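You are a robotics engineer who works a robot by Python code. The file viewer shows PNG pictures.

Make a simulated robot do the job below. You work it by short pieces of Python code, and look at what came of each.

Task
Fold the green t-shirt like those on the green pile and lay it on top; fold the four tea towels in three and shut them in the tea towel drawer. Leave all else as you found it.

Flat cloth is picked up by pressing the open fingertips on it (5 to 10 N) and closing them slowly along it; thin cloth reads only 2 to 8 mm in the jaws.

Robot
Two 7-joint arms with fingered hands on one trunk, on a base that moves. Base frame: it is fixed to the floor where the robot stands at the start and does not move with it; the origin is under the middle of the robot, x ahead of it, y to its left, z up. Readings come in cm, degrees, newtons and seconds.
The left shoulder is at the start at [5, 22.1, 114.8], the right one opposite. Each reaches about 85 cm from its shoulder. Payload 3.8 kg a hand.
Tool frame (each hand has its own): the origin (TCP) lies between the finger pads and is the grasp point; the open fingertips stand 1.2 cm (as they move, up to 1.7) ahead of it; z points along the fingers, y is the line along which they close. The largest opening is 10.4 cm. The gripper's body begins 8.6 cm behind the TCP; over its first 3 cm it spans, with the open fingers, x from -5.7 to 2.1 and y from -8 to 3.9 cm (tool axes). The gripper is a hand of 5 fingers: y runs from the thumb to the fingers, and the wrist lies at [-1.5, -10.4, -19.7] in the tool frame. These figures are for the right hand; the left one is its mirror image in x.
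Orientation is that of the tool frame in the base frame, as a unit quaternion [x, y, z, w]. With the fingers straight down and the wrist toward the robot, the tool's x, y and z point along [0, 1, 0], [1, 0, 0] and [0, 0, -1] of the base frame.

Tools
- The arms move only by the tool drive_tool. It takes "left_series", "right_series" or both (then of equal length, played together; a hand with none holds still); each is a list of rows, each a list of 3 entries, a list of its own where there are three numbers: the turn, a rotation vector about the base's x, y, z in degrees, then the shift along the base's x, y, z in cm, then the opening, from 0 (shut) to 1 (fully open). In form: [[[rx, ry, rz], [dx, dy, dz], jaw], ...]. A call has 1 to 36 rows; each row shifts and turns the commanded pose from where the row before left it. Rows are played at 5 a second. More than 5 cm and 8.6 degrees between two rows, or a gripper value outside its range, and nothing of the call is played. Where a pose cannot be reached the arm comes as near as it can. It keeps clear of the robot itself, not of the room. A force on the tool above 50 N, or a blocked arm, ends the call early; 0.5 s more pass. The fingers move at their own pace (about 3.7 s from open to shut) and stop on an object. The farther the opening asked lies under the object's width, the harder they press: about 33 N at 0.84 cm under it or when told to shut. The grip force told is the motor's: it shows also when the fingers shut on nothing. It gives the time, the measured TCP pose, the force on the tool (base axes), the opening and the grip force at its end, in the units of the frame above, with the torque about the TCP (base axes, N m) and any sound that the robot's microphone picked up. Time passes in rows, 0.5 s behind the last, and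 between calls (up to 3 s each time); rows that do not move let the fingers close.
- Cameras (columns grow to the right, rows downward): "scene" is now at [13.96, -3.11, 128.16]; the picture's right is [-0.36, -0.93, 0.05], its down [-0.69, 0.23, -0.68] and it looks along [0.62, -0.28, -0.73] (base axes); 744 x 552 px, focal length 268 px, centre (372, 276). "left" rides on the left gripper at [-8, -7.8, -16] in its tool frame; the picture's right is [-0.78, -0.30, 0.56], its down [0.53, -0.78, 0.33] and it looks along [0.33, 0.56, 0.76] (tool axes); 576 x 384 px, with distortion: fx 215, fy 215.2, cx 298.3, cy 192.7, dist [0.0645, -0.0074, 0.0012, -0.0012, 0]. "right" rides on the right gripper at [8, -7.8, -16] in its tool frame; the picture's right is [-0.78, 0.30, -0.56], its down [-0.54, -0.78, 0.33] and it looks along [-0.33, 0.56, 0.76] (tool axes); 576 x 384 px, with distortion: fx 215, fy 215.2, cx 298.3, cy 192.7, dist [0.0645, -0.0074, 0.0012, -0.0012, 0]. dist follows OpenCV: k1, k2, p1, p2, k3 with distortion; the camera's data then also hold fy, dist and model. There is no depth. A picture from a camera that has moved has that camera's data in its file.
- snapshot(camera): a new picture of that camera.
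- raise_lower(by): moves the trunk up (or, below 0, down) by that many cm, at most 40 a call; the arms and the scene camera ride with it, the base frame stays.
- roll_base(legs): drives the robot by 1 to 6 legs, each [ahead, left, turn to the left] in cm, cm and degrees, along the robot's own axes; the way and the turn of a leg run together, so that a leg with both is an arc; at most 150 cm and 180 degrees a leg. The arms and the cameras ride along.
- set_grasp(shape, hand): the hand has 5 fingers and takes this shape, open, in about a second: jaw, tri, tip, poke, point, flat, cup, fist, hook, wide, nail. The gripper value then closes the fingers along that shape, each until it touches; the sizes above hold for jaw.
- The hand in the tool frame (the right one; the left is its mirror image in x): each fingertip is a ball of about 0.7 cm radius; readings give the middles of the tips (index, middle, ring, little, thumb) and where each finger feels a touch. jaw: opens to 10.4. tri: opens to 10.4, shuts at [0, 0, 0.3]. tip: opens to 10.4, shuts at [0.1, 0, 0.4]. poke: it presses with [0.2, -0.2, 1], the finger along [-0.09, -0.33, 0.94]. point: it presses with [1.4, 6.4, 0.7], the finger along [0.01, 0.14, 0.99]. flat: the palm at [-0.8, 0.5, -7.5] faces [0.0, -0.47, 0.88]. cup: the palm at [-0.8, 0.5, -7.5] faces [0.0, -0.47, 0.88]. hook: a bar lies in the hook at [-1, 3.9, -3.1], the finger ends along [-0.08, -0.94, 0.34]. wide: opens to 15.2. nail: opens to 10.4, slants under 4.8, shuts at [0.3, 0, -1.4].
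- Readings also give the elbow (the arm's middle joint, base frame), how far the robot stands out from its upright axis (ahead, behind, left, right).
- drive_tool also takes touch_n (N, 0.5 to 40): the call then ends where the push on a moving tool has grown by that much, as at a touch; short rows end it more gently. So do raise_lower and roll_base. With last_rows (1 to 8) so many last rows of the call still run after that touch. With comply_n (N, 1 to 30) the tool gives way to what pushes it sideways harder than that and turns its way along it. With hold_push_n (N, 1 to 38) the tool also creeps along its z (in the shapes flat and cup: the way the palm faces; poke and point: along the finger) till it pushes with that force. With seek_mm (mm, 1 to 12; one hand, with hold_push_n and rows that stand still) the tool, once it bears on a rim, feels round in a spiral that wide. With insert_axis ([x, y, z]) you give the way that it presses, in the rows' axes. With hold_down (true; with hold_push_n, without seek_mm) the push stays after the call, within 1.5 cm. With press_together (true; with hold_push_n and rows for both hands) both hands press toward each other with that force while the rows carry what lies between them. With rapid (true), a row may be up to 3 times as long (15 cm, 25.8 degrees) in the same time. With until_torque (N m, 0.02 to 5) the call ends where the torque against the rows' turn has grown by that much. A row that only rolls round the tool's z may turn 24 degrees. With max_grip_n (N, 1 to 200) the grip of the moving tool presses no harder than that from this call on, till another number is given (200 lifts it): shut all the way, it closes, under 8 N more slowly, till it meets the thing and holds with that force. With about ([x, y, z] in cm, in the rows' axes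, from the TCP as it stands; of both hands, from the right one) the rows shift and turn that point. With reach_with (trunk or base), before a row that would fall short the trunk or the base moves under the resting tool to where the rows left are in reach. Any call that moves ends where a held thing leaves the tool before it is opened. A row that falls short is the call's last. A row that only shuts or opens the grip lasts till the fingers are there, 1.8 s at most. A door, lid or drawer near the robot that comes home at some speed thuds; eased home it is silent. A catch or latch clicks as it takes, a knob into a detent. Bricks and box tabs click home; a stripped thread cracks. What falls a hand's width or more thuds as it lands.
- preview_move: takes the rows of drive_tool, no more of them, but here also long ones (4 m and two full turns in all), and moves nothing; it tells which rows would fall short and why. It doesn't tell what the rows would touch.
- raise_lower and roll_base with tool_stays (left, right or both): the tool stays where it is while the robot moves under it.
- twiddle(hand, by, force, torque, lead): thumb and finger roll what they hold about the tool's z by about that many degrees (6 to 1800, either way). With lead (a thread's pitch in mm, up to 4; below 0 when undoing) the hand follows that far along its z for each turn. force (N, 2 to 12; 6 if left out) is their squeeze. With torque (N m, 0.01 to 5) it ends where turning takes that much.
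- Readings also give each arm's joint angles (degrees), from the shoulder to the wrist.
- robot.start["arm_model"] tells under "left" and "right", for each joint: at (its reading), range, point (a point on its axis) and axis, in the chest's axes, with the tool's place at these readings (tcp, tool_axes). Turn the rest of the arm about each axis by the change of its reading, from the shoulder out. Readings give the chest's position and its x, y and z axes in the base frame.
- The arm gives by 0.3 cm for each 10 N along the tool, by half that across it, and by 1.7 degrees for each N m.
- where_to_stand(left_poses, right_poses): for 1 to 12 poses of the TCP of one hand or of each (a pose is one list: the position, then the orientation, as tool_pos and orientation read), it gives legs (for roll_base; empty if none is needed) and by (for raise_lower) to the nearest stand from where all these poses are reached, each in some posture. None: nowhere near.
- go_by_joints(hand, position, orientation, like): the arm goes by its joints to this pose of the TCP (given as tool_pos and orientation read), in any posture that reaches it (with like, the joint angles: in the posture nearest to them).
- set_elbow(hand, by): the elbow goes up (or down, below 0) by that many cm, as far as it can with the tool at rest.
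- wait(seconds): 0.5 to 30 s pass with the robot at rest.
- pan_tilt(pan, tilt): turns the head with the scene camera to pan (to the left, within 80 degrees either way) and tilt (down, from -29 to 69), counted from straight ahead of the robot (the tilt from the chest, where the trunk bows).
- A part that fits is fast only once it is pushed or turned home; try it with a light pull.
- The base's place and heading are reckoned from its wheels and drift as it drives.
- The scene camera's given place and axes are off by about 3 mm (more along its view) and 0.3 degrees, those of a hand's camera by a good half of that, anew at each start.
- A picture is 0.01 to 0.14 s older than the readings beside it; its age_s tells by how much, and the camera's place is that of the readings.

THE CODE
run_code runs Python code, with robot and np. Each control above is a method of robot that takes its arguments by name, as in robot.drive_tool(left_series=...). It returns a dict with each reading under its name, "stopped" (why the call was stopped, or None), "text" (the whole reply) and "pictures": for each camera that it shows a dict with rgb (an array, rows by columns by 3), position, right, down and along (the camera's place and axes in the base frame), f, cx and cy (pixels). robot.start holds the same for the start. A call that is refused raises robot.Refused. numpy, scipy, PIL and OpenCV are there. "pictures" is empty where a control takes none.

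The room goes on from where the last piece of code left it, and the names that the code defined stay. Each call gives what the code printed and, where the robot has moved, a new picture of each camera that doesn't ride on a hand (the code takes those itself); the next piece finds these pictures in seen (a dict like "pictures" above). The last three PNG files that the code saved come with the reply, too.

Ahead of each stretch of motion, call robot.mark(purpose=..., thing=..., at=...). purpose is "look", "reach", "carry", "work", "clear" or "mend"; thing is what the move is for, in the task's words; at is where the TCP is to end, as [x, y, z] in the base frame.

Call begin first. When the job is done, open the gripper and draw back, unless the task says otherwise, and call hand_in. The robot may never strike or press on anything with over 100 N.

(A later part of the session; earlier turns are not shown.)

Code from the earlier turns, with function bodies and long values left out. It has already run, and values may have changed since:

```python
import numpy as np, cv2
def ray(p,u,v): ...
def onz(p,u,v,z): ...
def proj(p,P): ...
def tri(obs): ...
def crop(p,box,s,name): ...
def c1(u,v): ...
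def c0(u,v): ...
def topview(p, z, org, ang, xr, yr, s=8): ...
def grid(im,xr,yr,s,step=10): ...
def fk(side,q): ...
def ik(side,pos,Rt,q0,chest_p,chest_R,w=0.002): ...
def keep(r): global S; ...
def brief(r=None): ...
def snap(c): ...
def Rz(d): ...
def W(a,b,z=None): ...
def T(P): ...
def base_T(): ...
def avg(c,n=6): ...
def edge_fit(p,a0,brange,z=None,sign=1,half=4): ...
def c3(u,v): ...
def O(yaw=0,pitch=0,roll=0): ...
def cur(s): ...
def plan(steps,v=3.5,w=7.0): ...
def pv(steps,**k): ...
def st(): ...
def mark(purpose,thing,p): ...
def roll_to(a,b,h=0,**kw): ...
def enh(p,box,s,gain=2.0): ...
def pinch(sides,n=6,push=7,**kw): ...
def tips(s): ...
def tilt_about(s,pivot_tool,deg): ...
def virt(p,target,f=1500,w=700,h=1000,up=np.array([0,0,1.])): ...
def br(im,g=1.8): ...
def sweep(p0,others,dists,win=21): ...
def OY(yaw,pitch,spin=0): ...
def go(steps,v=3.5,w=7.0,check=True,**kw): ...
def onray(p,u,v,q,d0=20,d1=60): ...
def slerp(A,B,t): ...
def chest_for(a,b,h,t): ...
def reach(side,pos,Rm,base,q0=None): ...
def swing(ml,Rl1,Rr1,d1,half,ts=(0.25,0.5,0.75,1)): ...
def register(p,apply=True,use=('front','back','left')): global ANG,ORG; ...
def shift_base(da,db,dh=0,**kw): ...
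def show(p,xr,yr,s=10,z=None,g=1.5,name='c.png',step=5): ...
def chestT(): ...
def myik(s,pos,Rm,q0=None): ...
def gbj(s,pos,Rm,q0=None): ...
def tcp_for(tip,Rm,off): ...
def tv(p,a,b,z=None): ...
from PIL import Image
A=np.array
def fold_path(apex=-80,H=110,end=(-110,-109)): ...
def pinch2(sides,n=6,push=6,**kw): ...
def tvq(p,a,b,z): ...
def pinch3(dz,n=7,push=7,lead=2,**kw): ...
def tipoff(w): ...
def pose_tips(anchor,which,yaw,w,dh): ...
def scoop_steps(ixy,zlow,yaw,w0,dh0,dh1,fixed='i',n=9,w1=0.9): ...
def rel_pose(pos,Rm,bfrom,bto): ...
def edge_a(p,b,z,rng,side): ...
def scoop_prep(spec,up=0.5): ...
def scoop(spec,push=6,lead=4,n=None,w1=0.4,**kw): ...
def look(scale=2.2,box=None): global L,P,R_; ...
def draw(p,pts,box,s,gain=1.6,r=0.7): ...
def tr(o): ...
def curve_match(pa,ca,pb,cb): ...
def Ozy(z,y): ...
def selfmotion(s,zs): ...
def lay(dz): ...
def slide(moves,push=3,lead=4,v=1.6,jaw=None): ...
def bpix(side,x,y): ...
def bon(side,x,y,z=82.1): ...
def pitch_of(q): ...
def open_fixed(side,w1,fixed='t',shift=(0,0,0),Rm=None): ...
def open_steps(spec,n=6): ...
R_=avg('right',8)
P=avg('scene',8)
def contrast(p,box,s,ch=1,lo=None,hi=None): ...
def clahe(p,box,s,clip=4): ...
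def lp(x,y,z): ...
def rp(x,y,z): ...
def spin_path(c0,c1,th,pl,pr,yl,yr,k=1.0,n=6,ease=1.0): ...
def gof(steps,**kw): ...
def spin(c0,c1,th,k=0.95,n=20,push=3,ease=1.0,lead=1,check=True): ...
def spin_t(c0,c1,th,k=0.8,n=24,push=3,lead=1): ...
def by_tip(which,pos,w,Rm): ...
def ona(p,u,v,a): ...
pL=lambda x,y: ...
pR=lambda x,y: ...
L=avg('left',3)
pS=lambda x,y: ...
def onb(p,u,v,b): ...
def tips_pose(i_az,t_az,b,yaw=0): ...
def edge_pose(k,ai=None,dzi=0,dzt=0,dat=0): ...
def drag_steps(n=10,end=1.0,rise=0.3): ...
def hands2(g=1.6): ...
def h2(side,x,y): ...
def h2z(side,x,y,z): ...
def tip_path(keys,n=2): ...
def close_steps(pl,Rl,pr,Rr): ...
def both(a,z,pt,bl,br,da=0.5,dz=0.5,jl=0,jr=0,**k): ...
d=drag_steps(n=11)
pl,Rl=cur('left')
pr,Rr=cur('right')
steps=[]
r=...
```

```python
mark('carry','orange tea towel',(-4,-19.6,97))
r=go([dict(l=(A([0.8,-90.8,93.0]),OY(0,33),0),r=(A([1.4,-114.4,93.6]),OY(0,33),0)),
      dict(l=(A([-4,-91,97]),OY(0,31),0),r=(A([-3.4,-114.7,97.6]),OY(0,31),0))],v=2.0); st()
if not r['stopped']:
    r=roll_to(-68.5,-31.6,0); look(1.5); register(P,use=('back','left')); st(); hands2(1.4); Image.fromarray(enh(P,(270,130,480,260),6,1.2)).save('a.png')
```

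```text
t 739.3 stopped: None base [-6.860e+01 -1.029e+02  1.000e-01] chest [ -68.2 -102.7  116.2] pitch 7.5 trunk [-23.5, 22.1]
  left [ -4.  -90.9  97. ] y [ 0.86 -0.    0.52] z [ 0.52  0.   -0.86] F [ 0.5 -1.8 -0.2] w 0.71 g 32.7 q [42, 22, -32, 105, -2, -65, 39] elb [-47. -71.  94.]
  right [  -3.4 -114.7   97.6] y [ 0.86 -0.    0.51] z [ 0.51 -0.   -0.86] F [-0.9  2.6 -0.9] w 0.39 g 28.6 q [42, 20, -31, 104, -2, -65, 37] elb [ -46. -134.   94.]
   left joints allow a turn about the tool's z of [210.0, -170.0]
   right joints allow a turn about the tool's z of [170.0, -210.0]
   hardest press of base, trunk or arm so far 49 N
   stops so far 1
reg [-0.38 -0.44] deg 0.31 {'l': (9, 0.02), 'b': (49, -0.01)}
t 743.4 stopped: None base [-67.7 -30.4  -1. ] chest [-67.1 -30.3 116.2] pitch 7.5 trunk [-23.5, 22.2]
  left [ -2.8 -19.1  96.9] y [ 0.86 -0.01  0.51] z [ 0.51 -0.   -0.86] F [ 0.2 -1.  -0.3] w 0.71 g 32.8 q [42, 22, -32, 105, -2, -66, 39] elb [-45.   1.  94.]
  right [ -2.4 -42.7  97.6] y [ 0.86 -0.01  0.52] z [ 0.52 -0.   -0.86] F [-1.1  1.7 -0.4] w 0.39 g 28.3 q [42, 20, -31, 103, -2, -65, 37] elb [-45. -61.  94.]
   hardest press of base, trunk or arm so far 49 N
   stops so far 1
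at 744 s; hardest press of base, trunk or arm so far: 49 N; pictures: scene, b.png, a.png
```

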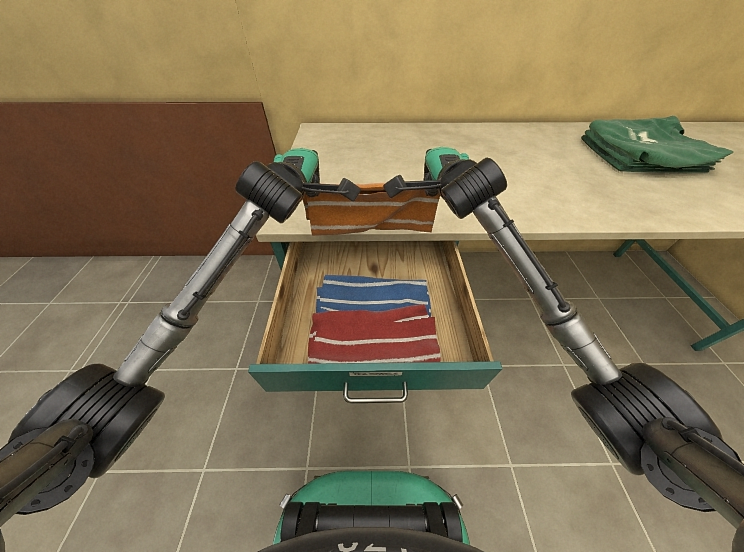

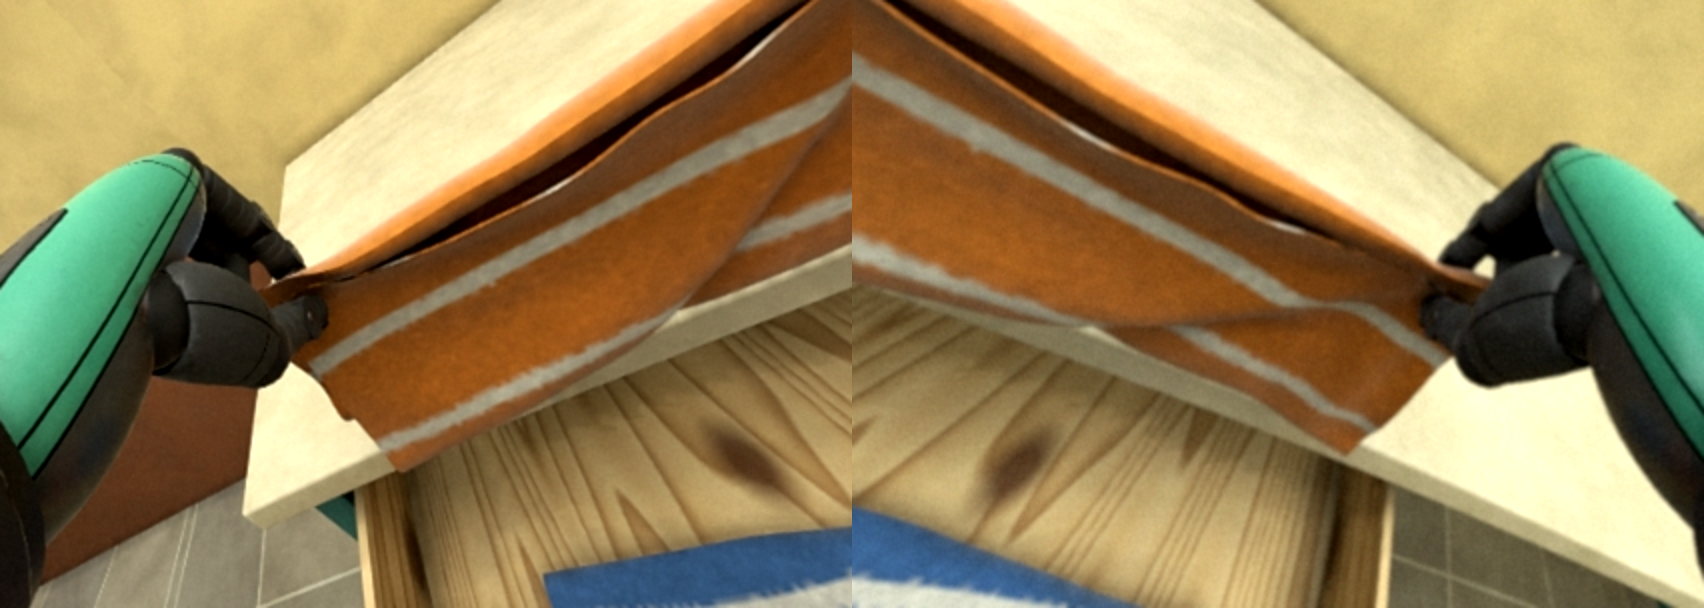

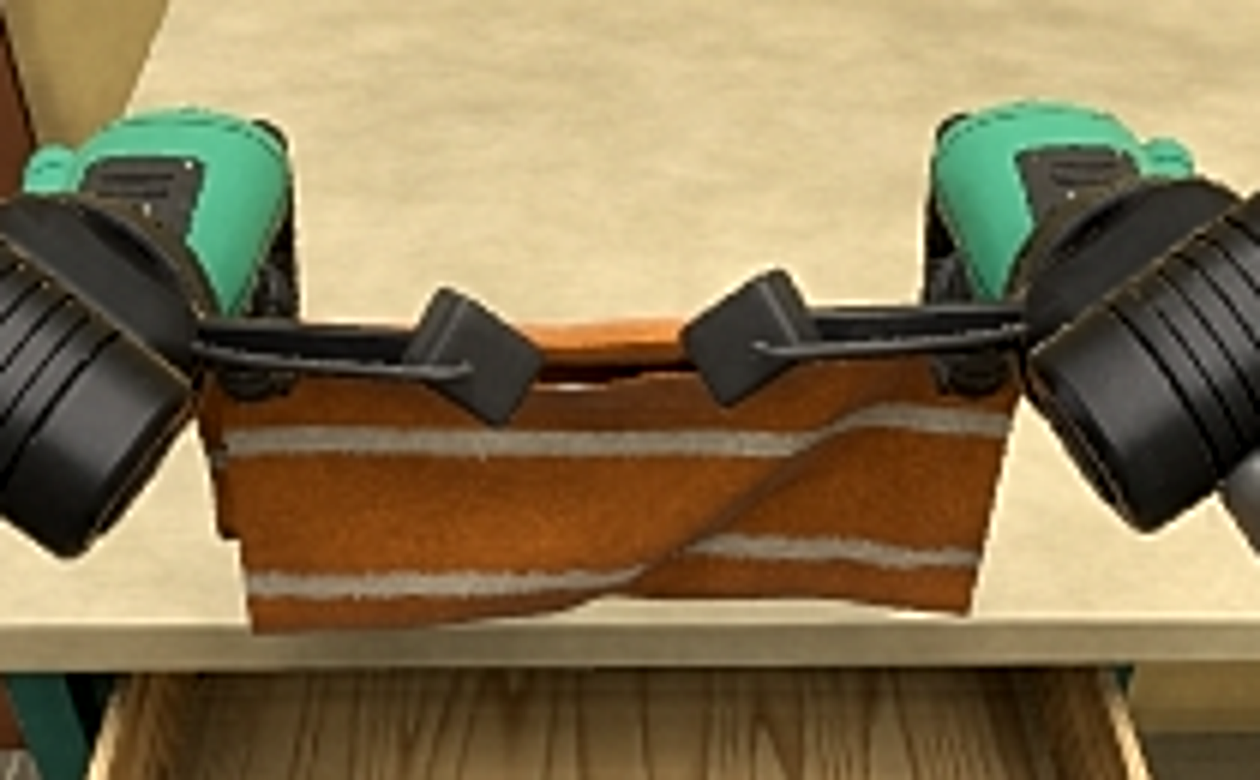

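```python
print(tr([(P,270+253/6,130+633/6),h2('l',402,471)]), tr([(P,270+968/6,130+615/6),h2('r',1347,455)]), 'flap',tr([(P,270+220/6,130+538/6),h2('l',345,418)]))
print('edge',h2z('l',243,513,81.5),h2z('l',840,250,81.5),h2z('r',1400,463,81.5),h2z('r',1690,590,81.5))
print('blue far',h2z('l',545,575,69),h2z('l',840,527,69),h2z('r',1140,600,69))
show(P,(-36,20),(-60,0),14,z=69.8,g=1.1)
```

```text
(array([ -2.8, -16.1,  84.4]), 0.0) (array([ -0.8, -46.5,  83.6]), 0.22) flap (array([ -1.6, -15.2,  88.4]), 0.06)
edge [ 1.  -0.6 81.5] [  1.5 -39.3  81.5] [  1.8 -52.1  81.5] [  2.4 -87.1  81.5]
blue far [ -2.4 -17.4  69. ] [ -3.4 -32.6  69. ] [ -3.6 -41.9  69. ]
at 744 s; hardest press of base, trunk or arm so far: 49 N; pictures: c.png
```

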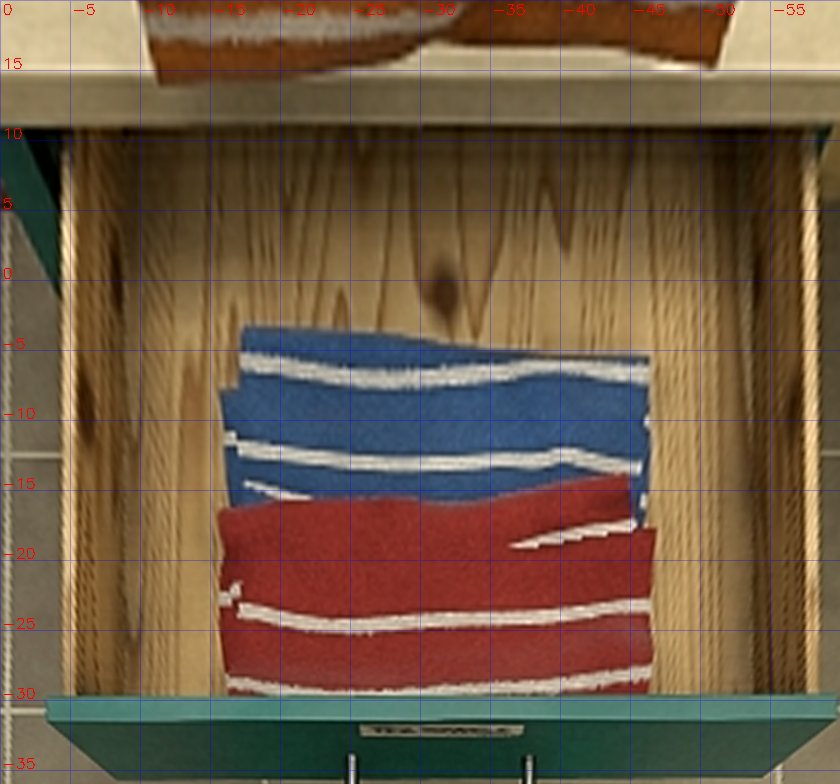

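```python
mark('carry','orange tea towel',(-14.4,-19.6,72.9))
bl,br=-19.6,-43.4
path=[both(-5.5,92,30,-19.3,-43.0,da=-0.2,dz=0.9),both(-5.0,87,30,-19.5,-43.3,da=-0.4,dz=1.2),both(-2.3,82.2,30,bl,br,da=-0.6,dz=1.3)]
r=go(path,v=2.2); st(); look(1.5); hands2(1.4)
```

```text
t 746.7 stopped: None base [-67.7 -30.5  -1. ] chest [-67.1 -30.5 116.3] pitch 7.4 trunk [-23.5, 22.2]
  left [ -2.3 -19.7  82.2] y [0.86 0.   0.5 ] z [ 0.5   0.   -0.86] F [ 0.1 -1.4 -0.2] w 0.71 g 33.2 q [32, 19, -36, 90, -17, -47, 50] elb [-49.  -1.  91.]
  right [ -2.9 -43.5  83.5] y [0.87 0.   0.5 ] z [ 0.5  -0.   -0.87] F [-1.2  2.3 -0.8] w 0.39 g 28.2 q [31, 20, -33, 93, -13, -47, 46] elb [-50. -61.  91.]
   left joints allow a turn about the tool's z of [60.0, -150.0]
   right joints allow a turn about the tool's z of [170.0, -210.0]
   hardest press of base, trunk or arm so far 49 N
   stops so far 1
at 747 s; hardest press of base, trunk or arm so far: 49 N; pictures: scene, b.png
```

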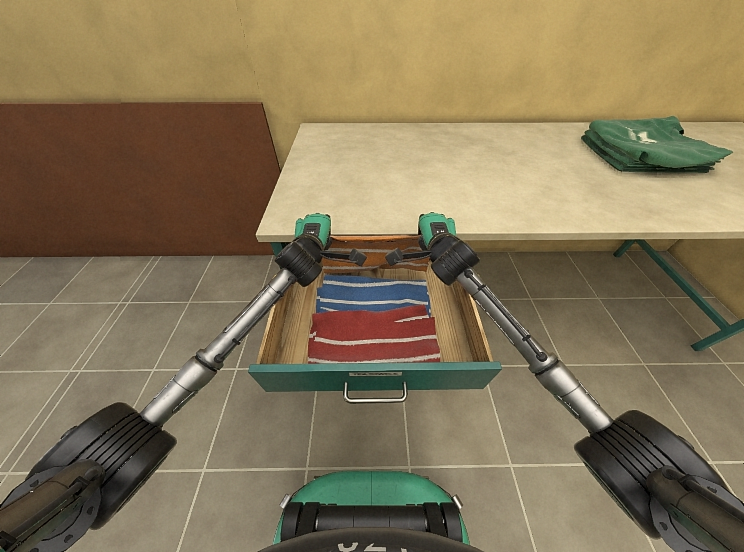

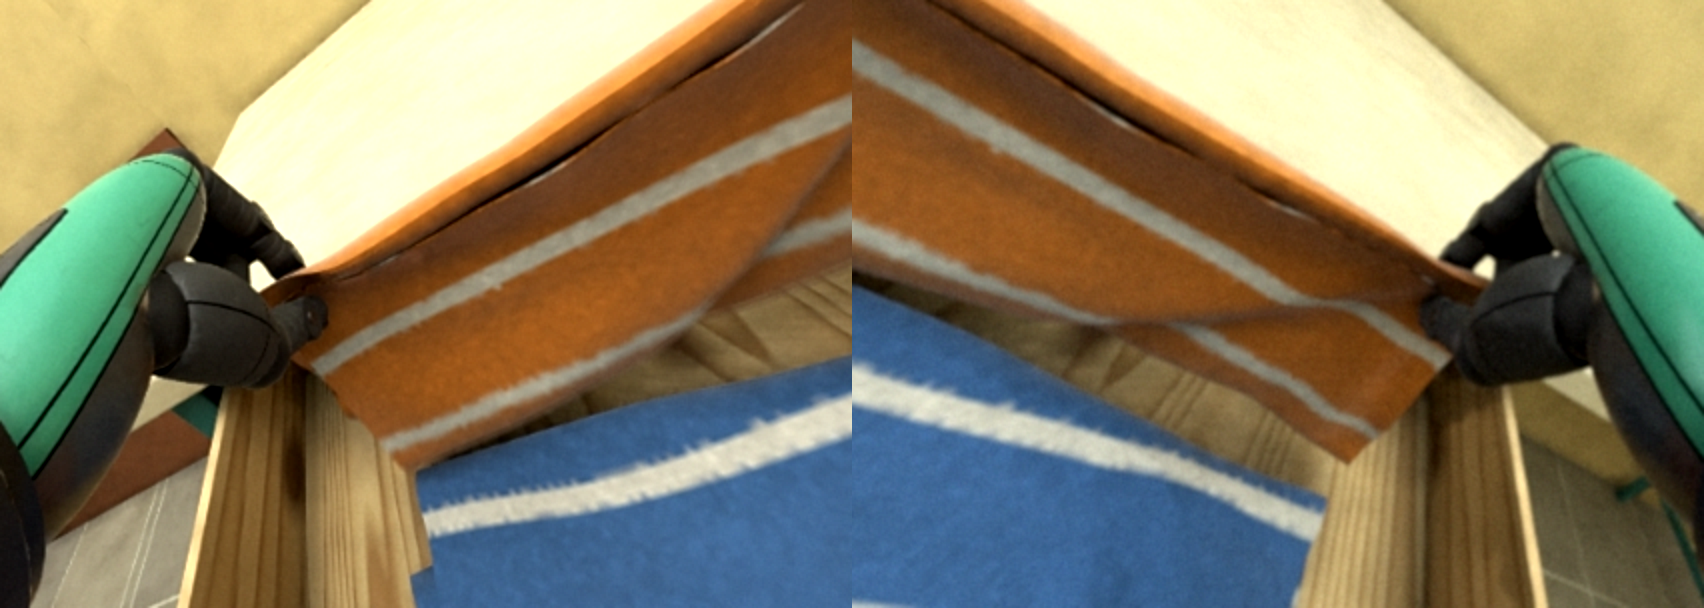

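```python
path=[both(-4.0,80.0,29,bl,br,da=-1.4,dz=1.6),both(-9.3,75.9,27,bl,br,da=-1.2,dz=1.1),both(-14.0,73.0,25,bl,br,da=-1.0,dz=0.6)]
r=go(path,v=1.5); st(); look(1.5); hands2(1.4)
```

```text
t 753.2 stopped: None base [-67.7 -30.5  -1. ] chest [-67.2 -30.5 116.3] pitch 7.4 trunk [-23.5, 22.2]
  left [-14.  -19.5  73. ] y [0.91 0.   0.42] z [ 0.42 -0.   -0.91] F [-0.1 -1.3 -0.2] w 0.71 g 32.9 q [12, 23, -36, 102, -27, -47, 58] elb [-58.   2.  89.]
  right [-15.  -43.4  73.6] y [ 0.91 -0.    0.42] z [ 0.42  0.   -0.91] F [-1.   2.1 -0.6] w 0.39 g 28.0 q [9, 24, -33, 105, -25, -46, 54] elb [-60. -63.  89.]
   left joints allow a turn about the tool's z of [70.0, -70.0]
   right joints allow a turn about the tool's z of [70.0, -70.0]
   hardest press of base, trunk or arm so far 49 N
   stops so far 1
at 753 s; hardest press of base, trunk or arm so far: 49 N; pictures: scene, b.png
```

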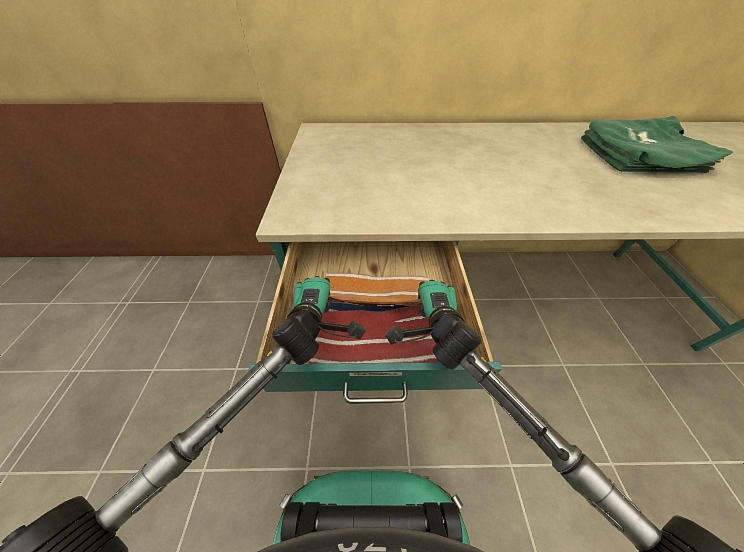

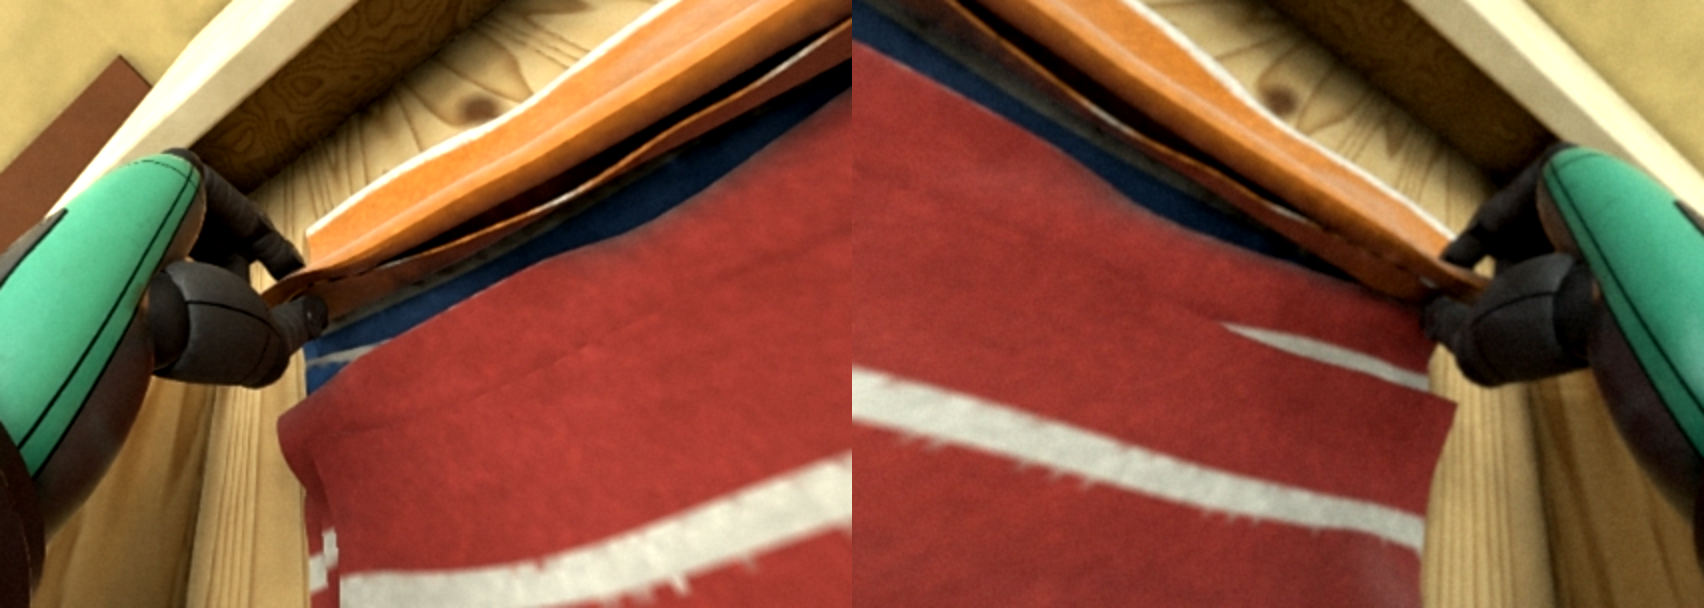

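```python
mark('clear','orange tea towel',(-17,-19.6,82))
s1=open_steps({'left':(4.8,'i',(-0.9,0,1.3),OY(0,14)),'right':(5.2,'i',(-0.9,0,1.4),OY(0,14))},6)
print(s1[-1]['l'][0].round(1),s1[-1]['r'][0].round(1))
s1.append(dict(l=(s1[-1]['l'][0]+[-0.5,0,8],OY(0,12),s1[-1]['l'][2]),r=(s1[-1]['r'][0]+[-0.5,0,8],OY(0,12),s1[-1]['r'][2]),v=2.2))
r=go(s1); st(); look(1.5); hands2(1.3); show(P,(-36,20),(-60,0),14,z=70.5,g=1.1)
```

```text
[-16.9 -19.6  74.2] [-18.4 -43.2  74.6]
t 755.8 stopped: None base [-67.7 -30.5  -1. ] chest [-67.2 -30.5 116.2] pitch 7.4 trunk [-23.5, 22.2]
  left [-17.4 -19.6  82.2] y [ 0.98 -0.    0.21] z [ 0.21  0.   -0.98] F [0. 0. 0.] w 4.68 g 0.1 q [19, 27, -34, 119, -3, -75, 43] elb [-55.   3.  90.]
  right [-18.8 -43.2  82.7] y [ 0.98 -0.    0.21] z [ 0.21 -0.   -0.98] F [-0.8  0.8 -0.3] w 5.19 g 0.0 q [16, 28, -31, 123, -2, -75, 41] elb [-57. -65.  90.]
   left joints allow a turn about the tool's z of [230.0, -90.0]
   right joints allow a turn about the tool's z of [80.0, -240.0]
   hardest press of base, trunk or arm so far 49 N
   stops so far 1
Traceback (most recent call last):
  File "code281", line 5, in <module>
    r=go(s1); st(); look(1.5); hands2(1.3); show(P,(-36,20),(-60,0),14,z=70.5,g=1.1)
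                                            ~~~~^^^^^^^^^^^^^^^^^^^^^^^^^^^^^^^^^^^^
  File "code52", line 8, in show
    im=grid(br(topview(p,ZT+0.4 if z is None else z,ORG,ANG,xr,yr,s),g),xr,yr,s,step)
            ~~^^^^^^^^^^^^^^^^^^^^^^^^^^^^^^^^^^^^^^^^^^^^^^^^^^^^^^^^^
TypeError: 'float' object is not callable
at 756 s; hardest press of base, trunk or arm so far: 49 N; pictures: scene, b.png
```

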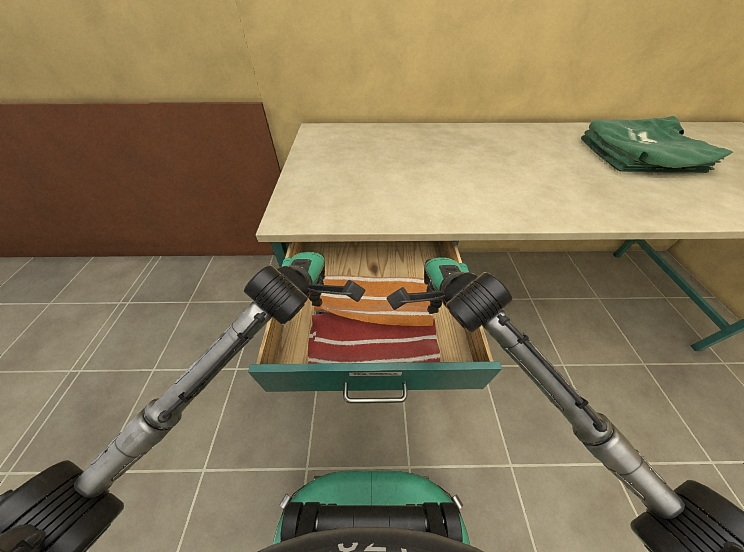

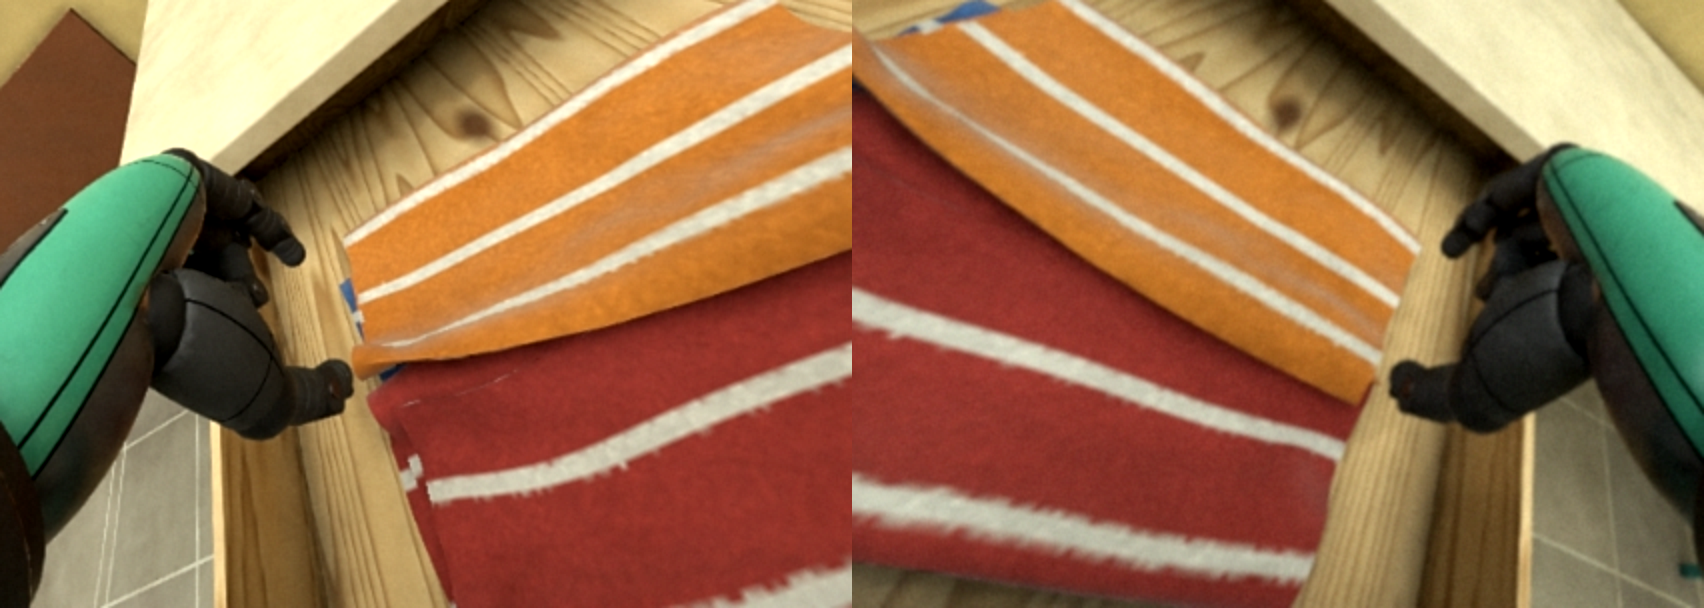

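```python
def br(im,g=1.5): return np.clip(np.asarray(im,float)*g,0,255).astype(np.uint8)
show(P,(-36,20),(-60,0),14,z=70.5,g=1.1)
print('lip L',tr([h2('l',354,347),h2('r',866,42)]),'far L',tr([h2('l',345,240),h2('r',1058,0)]),'stripe2 L',tr([h2('l',360,298),h2('r',963,26)]))
for z in (71,72,73,74): print(z,h2z('l',354,347,z),h2z('l',358,378,z),h2z('r',1357,404,z))
Image.fromarray(np.concatenate([enh(L,(300,180,420,300),6.5,1.4),enh(R_,(0,70,120,190),6.5,1.4)],1)).save('a.png')
```

```text
lip L (array([-11.1, -14.2,  66.8]), 0.28) far L (array([ -3.6, -17.6,  69.9]), 0.23) stripe2 L (array([ -9.7, -17.4,  70.3]), 0.33)
71 [-13.8 -16.1  71. ] [-15.9 -15.7  71. ] [-19.5 -45.7  71. ]
72 [-14.4 -16.5  72. ] [-16.4 -16.2  72. ] [-19.9 -45.3  72. ]
73 [-14.9 -17.   73. ] [-16.8 -16.6  73. ] [-20.3 -44.9  73. ]
74 [-15.5 -17.4  74. ] [-17.3 -17.1  74. ] [-20.7 -44.5  74. ]
at 756 s; hardest press of base, trunk or arm so far: 49 N; pictures: c.png, a.png
```

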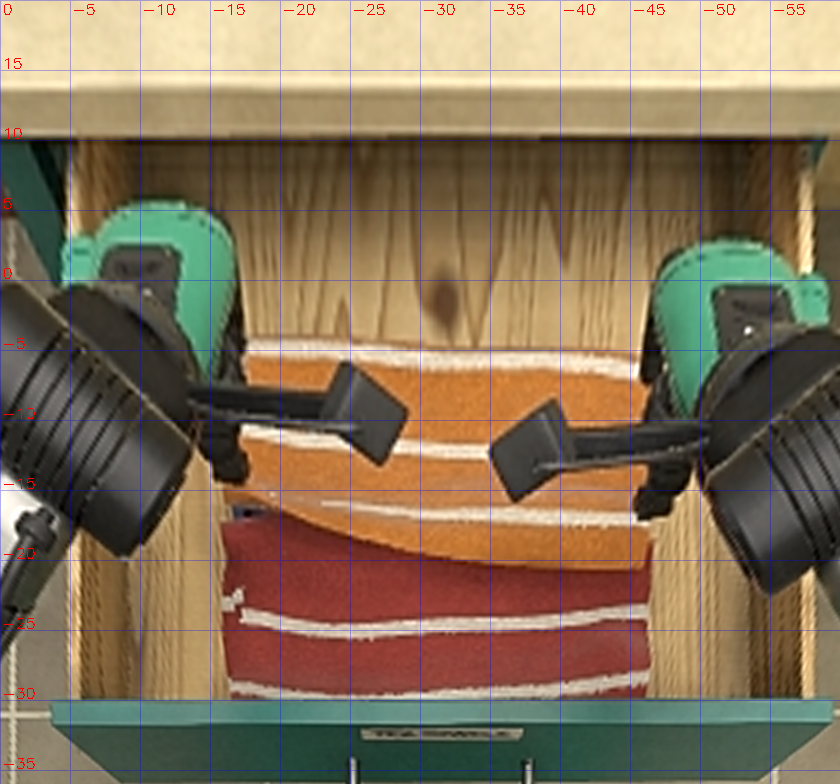

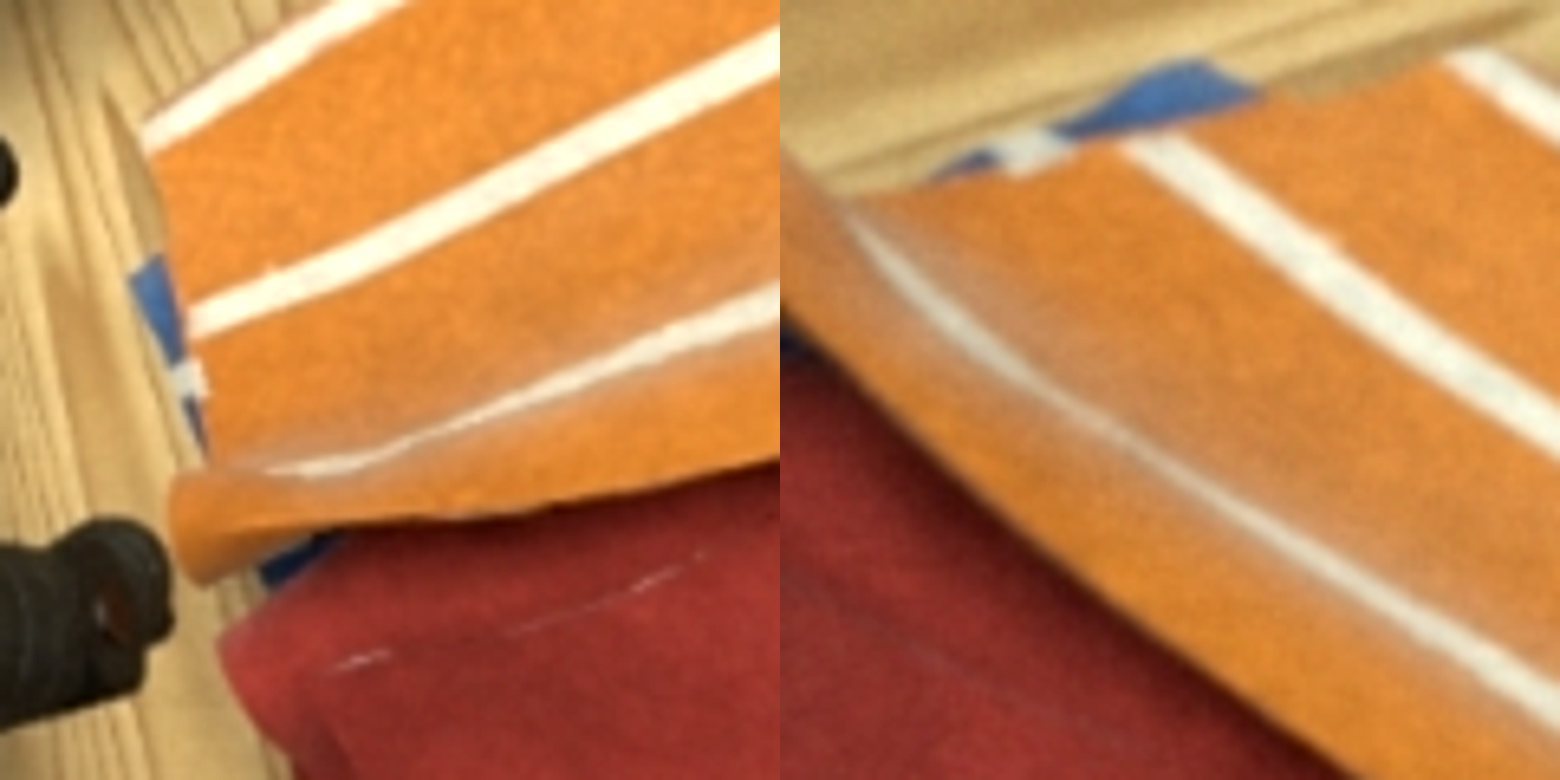

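```python
mark('work','orange tea towel',(-21,-19.4,73.5))
keys=[dict(l=((-11.8,77),(-18.0,77.2),-19.4),n=3),dict(l=((-12.3,72.7),(-18.0,75.6),-19.4),n=3),dict(l=((-15.5,72.9),(-21.5,74.8),-19.4),n=2),dict(l=((-19.5,73.2),(-25.5,74.2),-19.4),n=3),dict(l=((-20.5,79),(-26.5,79.5),-19.4),n=3)]
# keep the hand upright while the thumb stays above the lip
for k in keys: print(tips_pose(k['l'][0],k['l'][1],k['l'][2])[1][:,2].round(2))
s=tip_path(keys); pv(s)
```

```text
[-0.01  0.   -1.  ]
[-0.43  0.   -0.9 ]
[-0.28  0.   -0.96]
[-0.14  0.   -0.99]
[-0.06  0.   -1.  ]
17 rows: every row is in reach
left fingertips at the last pose, as now bent (base frame): [[43.4, -28.1, 79.0], [40.4, -26.9, 84.3], [40.2, -25.3, 85.2], [40.3, -24.1, 85.8], [37.2, -27.6, 79.5]]
at 756 s; hardest press of base, trunk or arm so far: 49 N; pictures: scene
```

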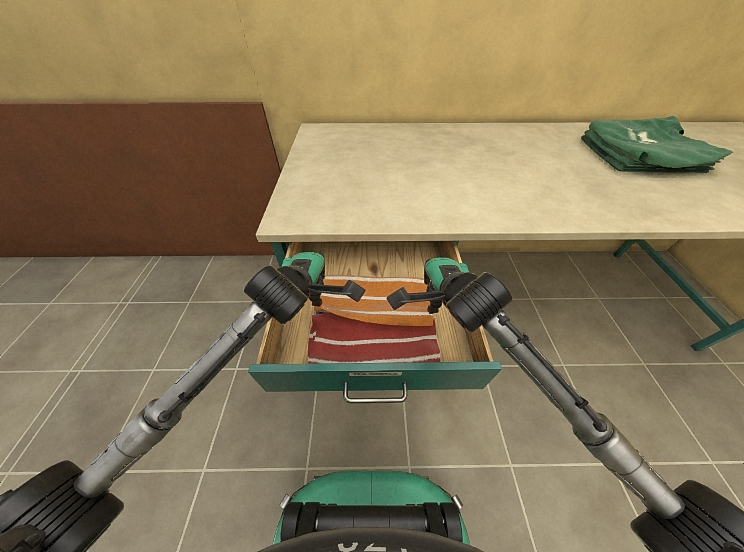

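```python
keys=[dict(l=((-12.0,77.5),(-19.5,77.7),-19.4),n=3),dict(l=((-12.3,72.7),(-20.0,73.6),-19.4),n=3),dict(l=((-15.5,72.9),(-23.2,73.8),-19.4),n=2),dict(l=((-19.5,73.2),(-27.0,74.0),-19.4),n=3),dict(l=((-19.0,81.5),(-26.0,81.5),-19.4),n=3)]
r=go(tip_path(keys)); st(); look(1.5); hands2(1.3); show(P,(-36,20),(-60,0),14,z=70.5,g=1.1)
```

```text
t 759.0 stopped: None base [-67.7 -30.5  -1. ] chest [-67.2 -30.5 116.3] pitch 7.4 trunk [-23.5, 22.2]
  left [-22.5 -19.4  81.8] y [ 1.   -0.    0.01] z [ 0.01 -0.   -1.  ] F [-0.1  0.1 -0.5] w 5.01 g 0.0 q [18, 27, -32, 124, 5, -87, 41] elb [-56.   3.  90.]
  right [-18.8 -43.2  82.6] y [ 0.98 -0.    0.21] z [ 0.21 -0.   -0.98] F [-1.1  1.  -0.6] w 5.19 g 0.0 q [16, 28, -31, 122, -2, -75, 41] elb [-57. -65.  90.]
   left joints allow a turn about the tool's z of [230.0, -70.0]
   hardest press of base, trunk or arm so far 49 N
   stops so far 1
at 759 s; hardest press of base, trunk or arm so far: 49 N; pictures: scene, b.png, c.png
```

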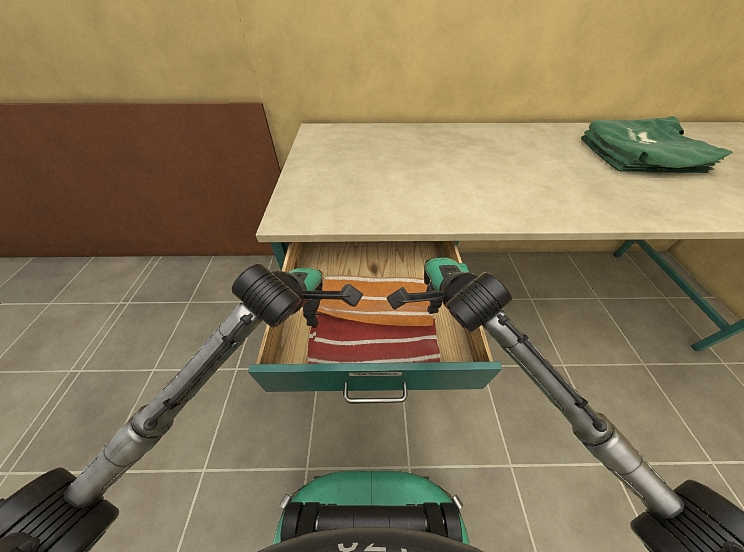

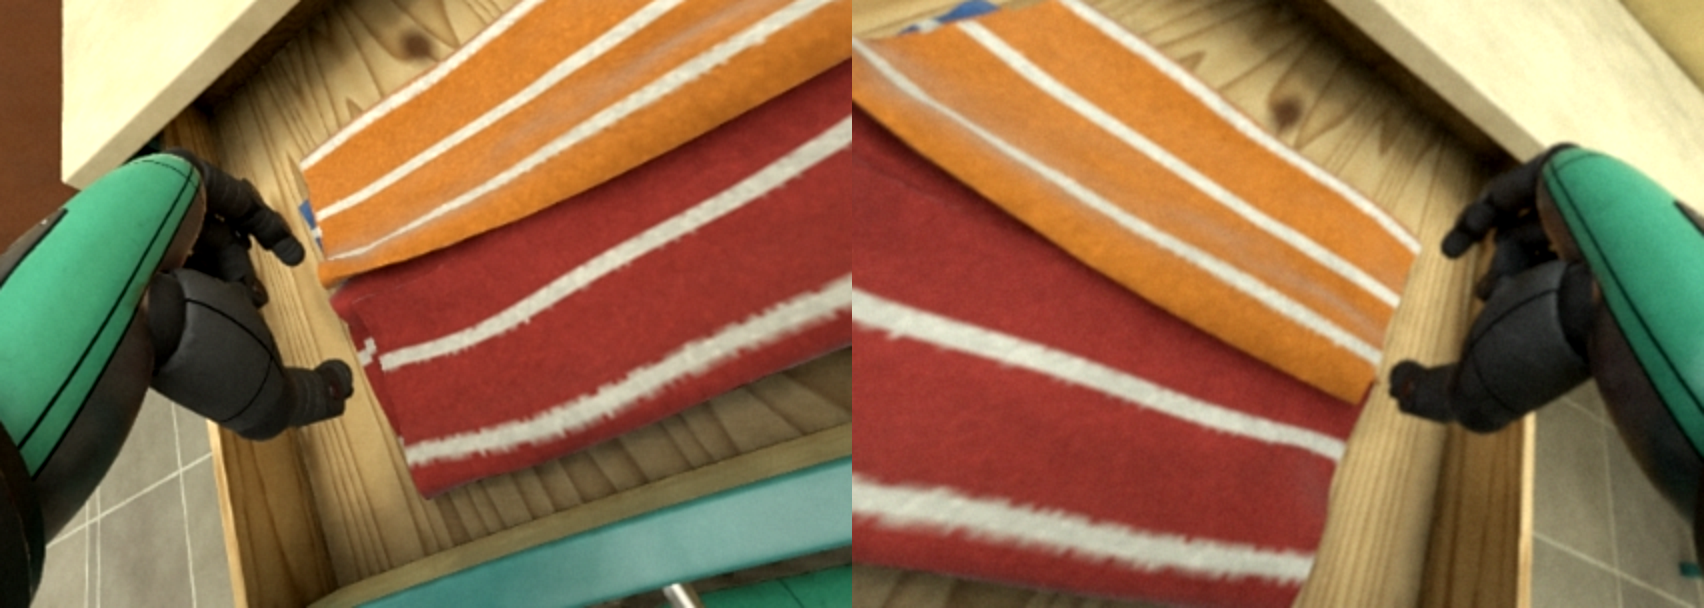

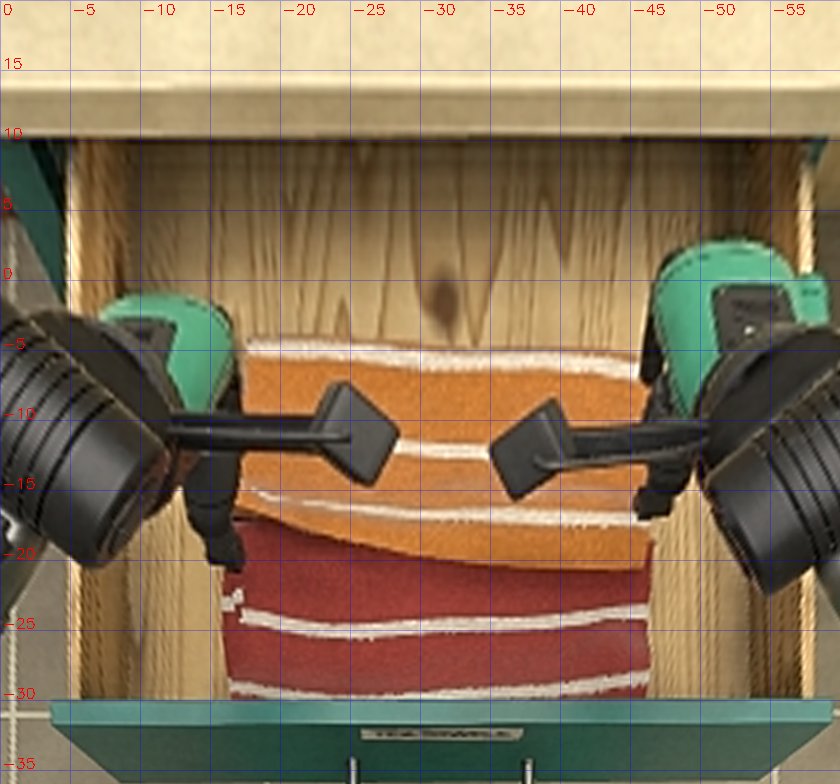

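```python
mark('reach','purple tea towel',(0,-165,98))
r=go([dict(l=(A([-14,-16.5,93]),OY(0,15),0.45),r=(A([-14,-44.5,93]),OY(0,15),0.45))],v=3.0)
r=keep(robot.raise_lower(by=5))
r=roll_to(-53,-179,0); st()
look(1.5); register(P,use=('front','back','right')); st(); hands2(1.3); show(P,(-4,40),(-204,-165),22,z=82.4,g=1.5)
```

```text
t 769.7 stopped: None base [ -53.3 -178.9    0.4] chest [ -54.  -178.7  121.3] pitch 4.5 trunk [-28.5, 17.2]
  left [   0.4 -163.8   98. ] y [0.96 0.02 0.26] z [ 0.26  0.   -0.96] F [ 0.1 -0.3 -0.6] w 4.63 g 0.0 q [24, 18, -21, 120, 3, -84, 27] elb [ -38. -149.   96.]
  right [   0.9 -191.9   98. ] y [0.97 0.02 0.26] z [ 0.26  0.01 -0.97] F [-0.9  0.7 -0.9] w 4.7 g 0.0 q [25, 16, -21, 119, 3, -83, 26] elb [ -37. -208.   96.]
   hardest press of base, trunk or arm so far 49 N
   stops so far 1
reg [-0.8  -0.16] deg 0.47 {'r': (17, -0.03), 'b': (49, 0.05), 'f': (32, -0.08)}
t 769.7 stopped: None base [ -54.  -178.3   -0. ] chest [ -54.7 -178.1  121.3] pitch 4.5 trunk [-28.5, 17.2]
  left [  -0.2 -163.7   98. ] y [0.96 0.01 0.26] z [ 0.26  0.   -0.96] F [ 0.1 -0.3 -0.6] w 4.63 g 0.0 q [24, 18, -21, 120, 3, -84, 27] elb [ -39. -148.   96.]
  right [ 1.000e-01 -1.917e+02  9.800e+01] y [0.97 0.01 0.26] z [ 0.26  0.   -0.97] F [-0.9  0.7 -0.9] w 4.7 g 0.0 q [25, 16, -21, 119, 3, -83, 26] elb [ -38. -208.   96.]
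   hardest press of base, trunk or arm so far 49 N
   stops so far 1
at 770 s; hardest press of base, trunk or arm so far: 49 N; pictures: scene, b.png, c.png
```

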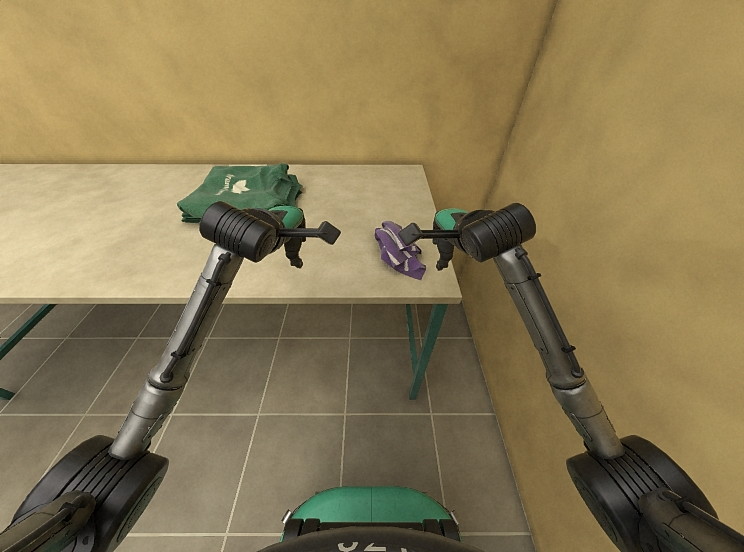

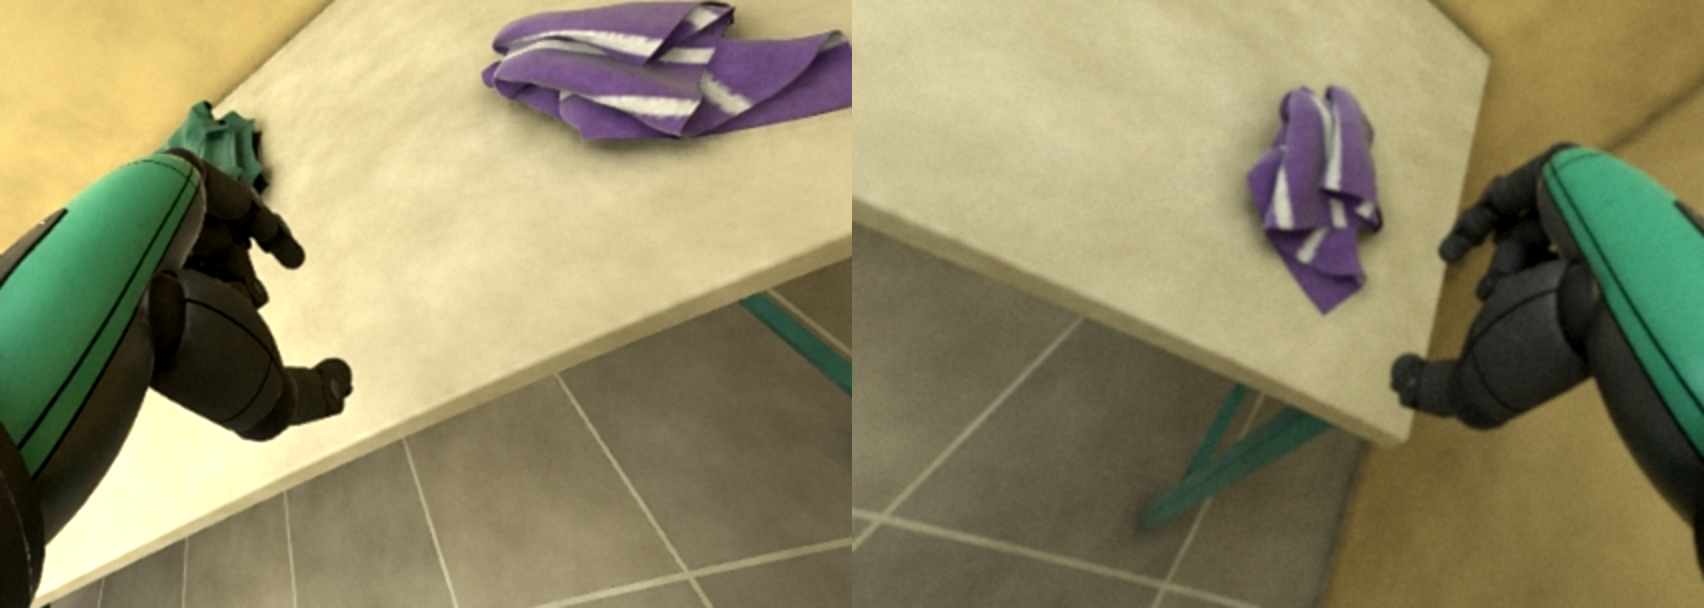

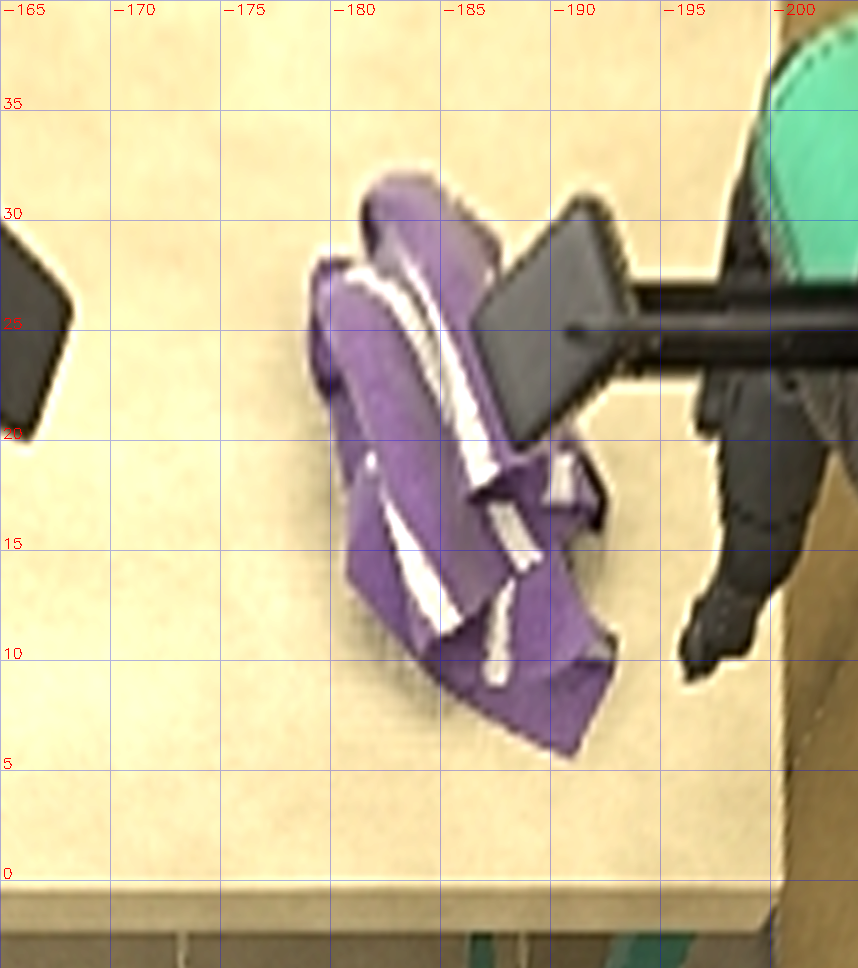

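```python
L=avg('left',6);R_=avg('right',6);P=avg('scene',6)
Image.fromarray(enh(L,(380,60,576,170),7,1.8)).save('a.png')
Image.fromarray(np.concatenate([enh(R_,(185,110,280,250),7,2.0),enh(P,(365,210,435,290),12.25,1.8)],1)).save('b.png')
print('wall',T(onz(P,490,395,0)).round(1),T(onz(P,528,530,0)).round(1))
```

```text
wall [   5.3 -235.6    0. ] [ -42.4 -235.     0. ]
at 770 s; hardest press of base, trunk or arm so far: 49 N; pictures: a.png, b.png
```

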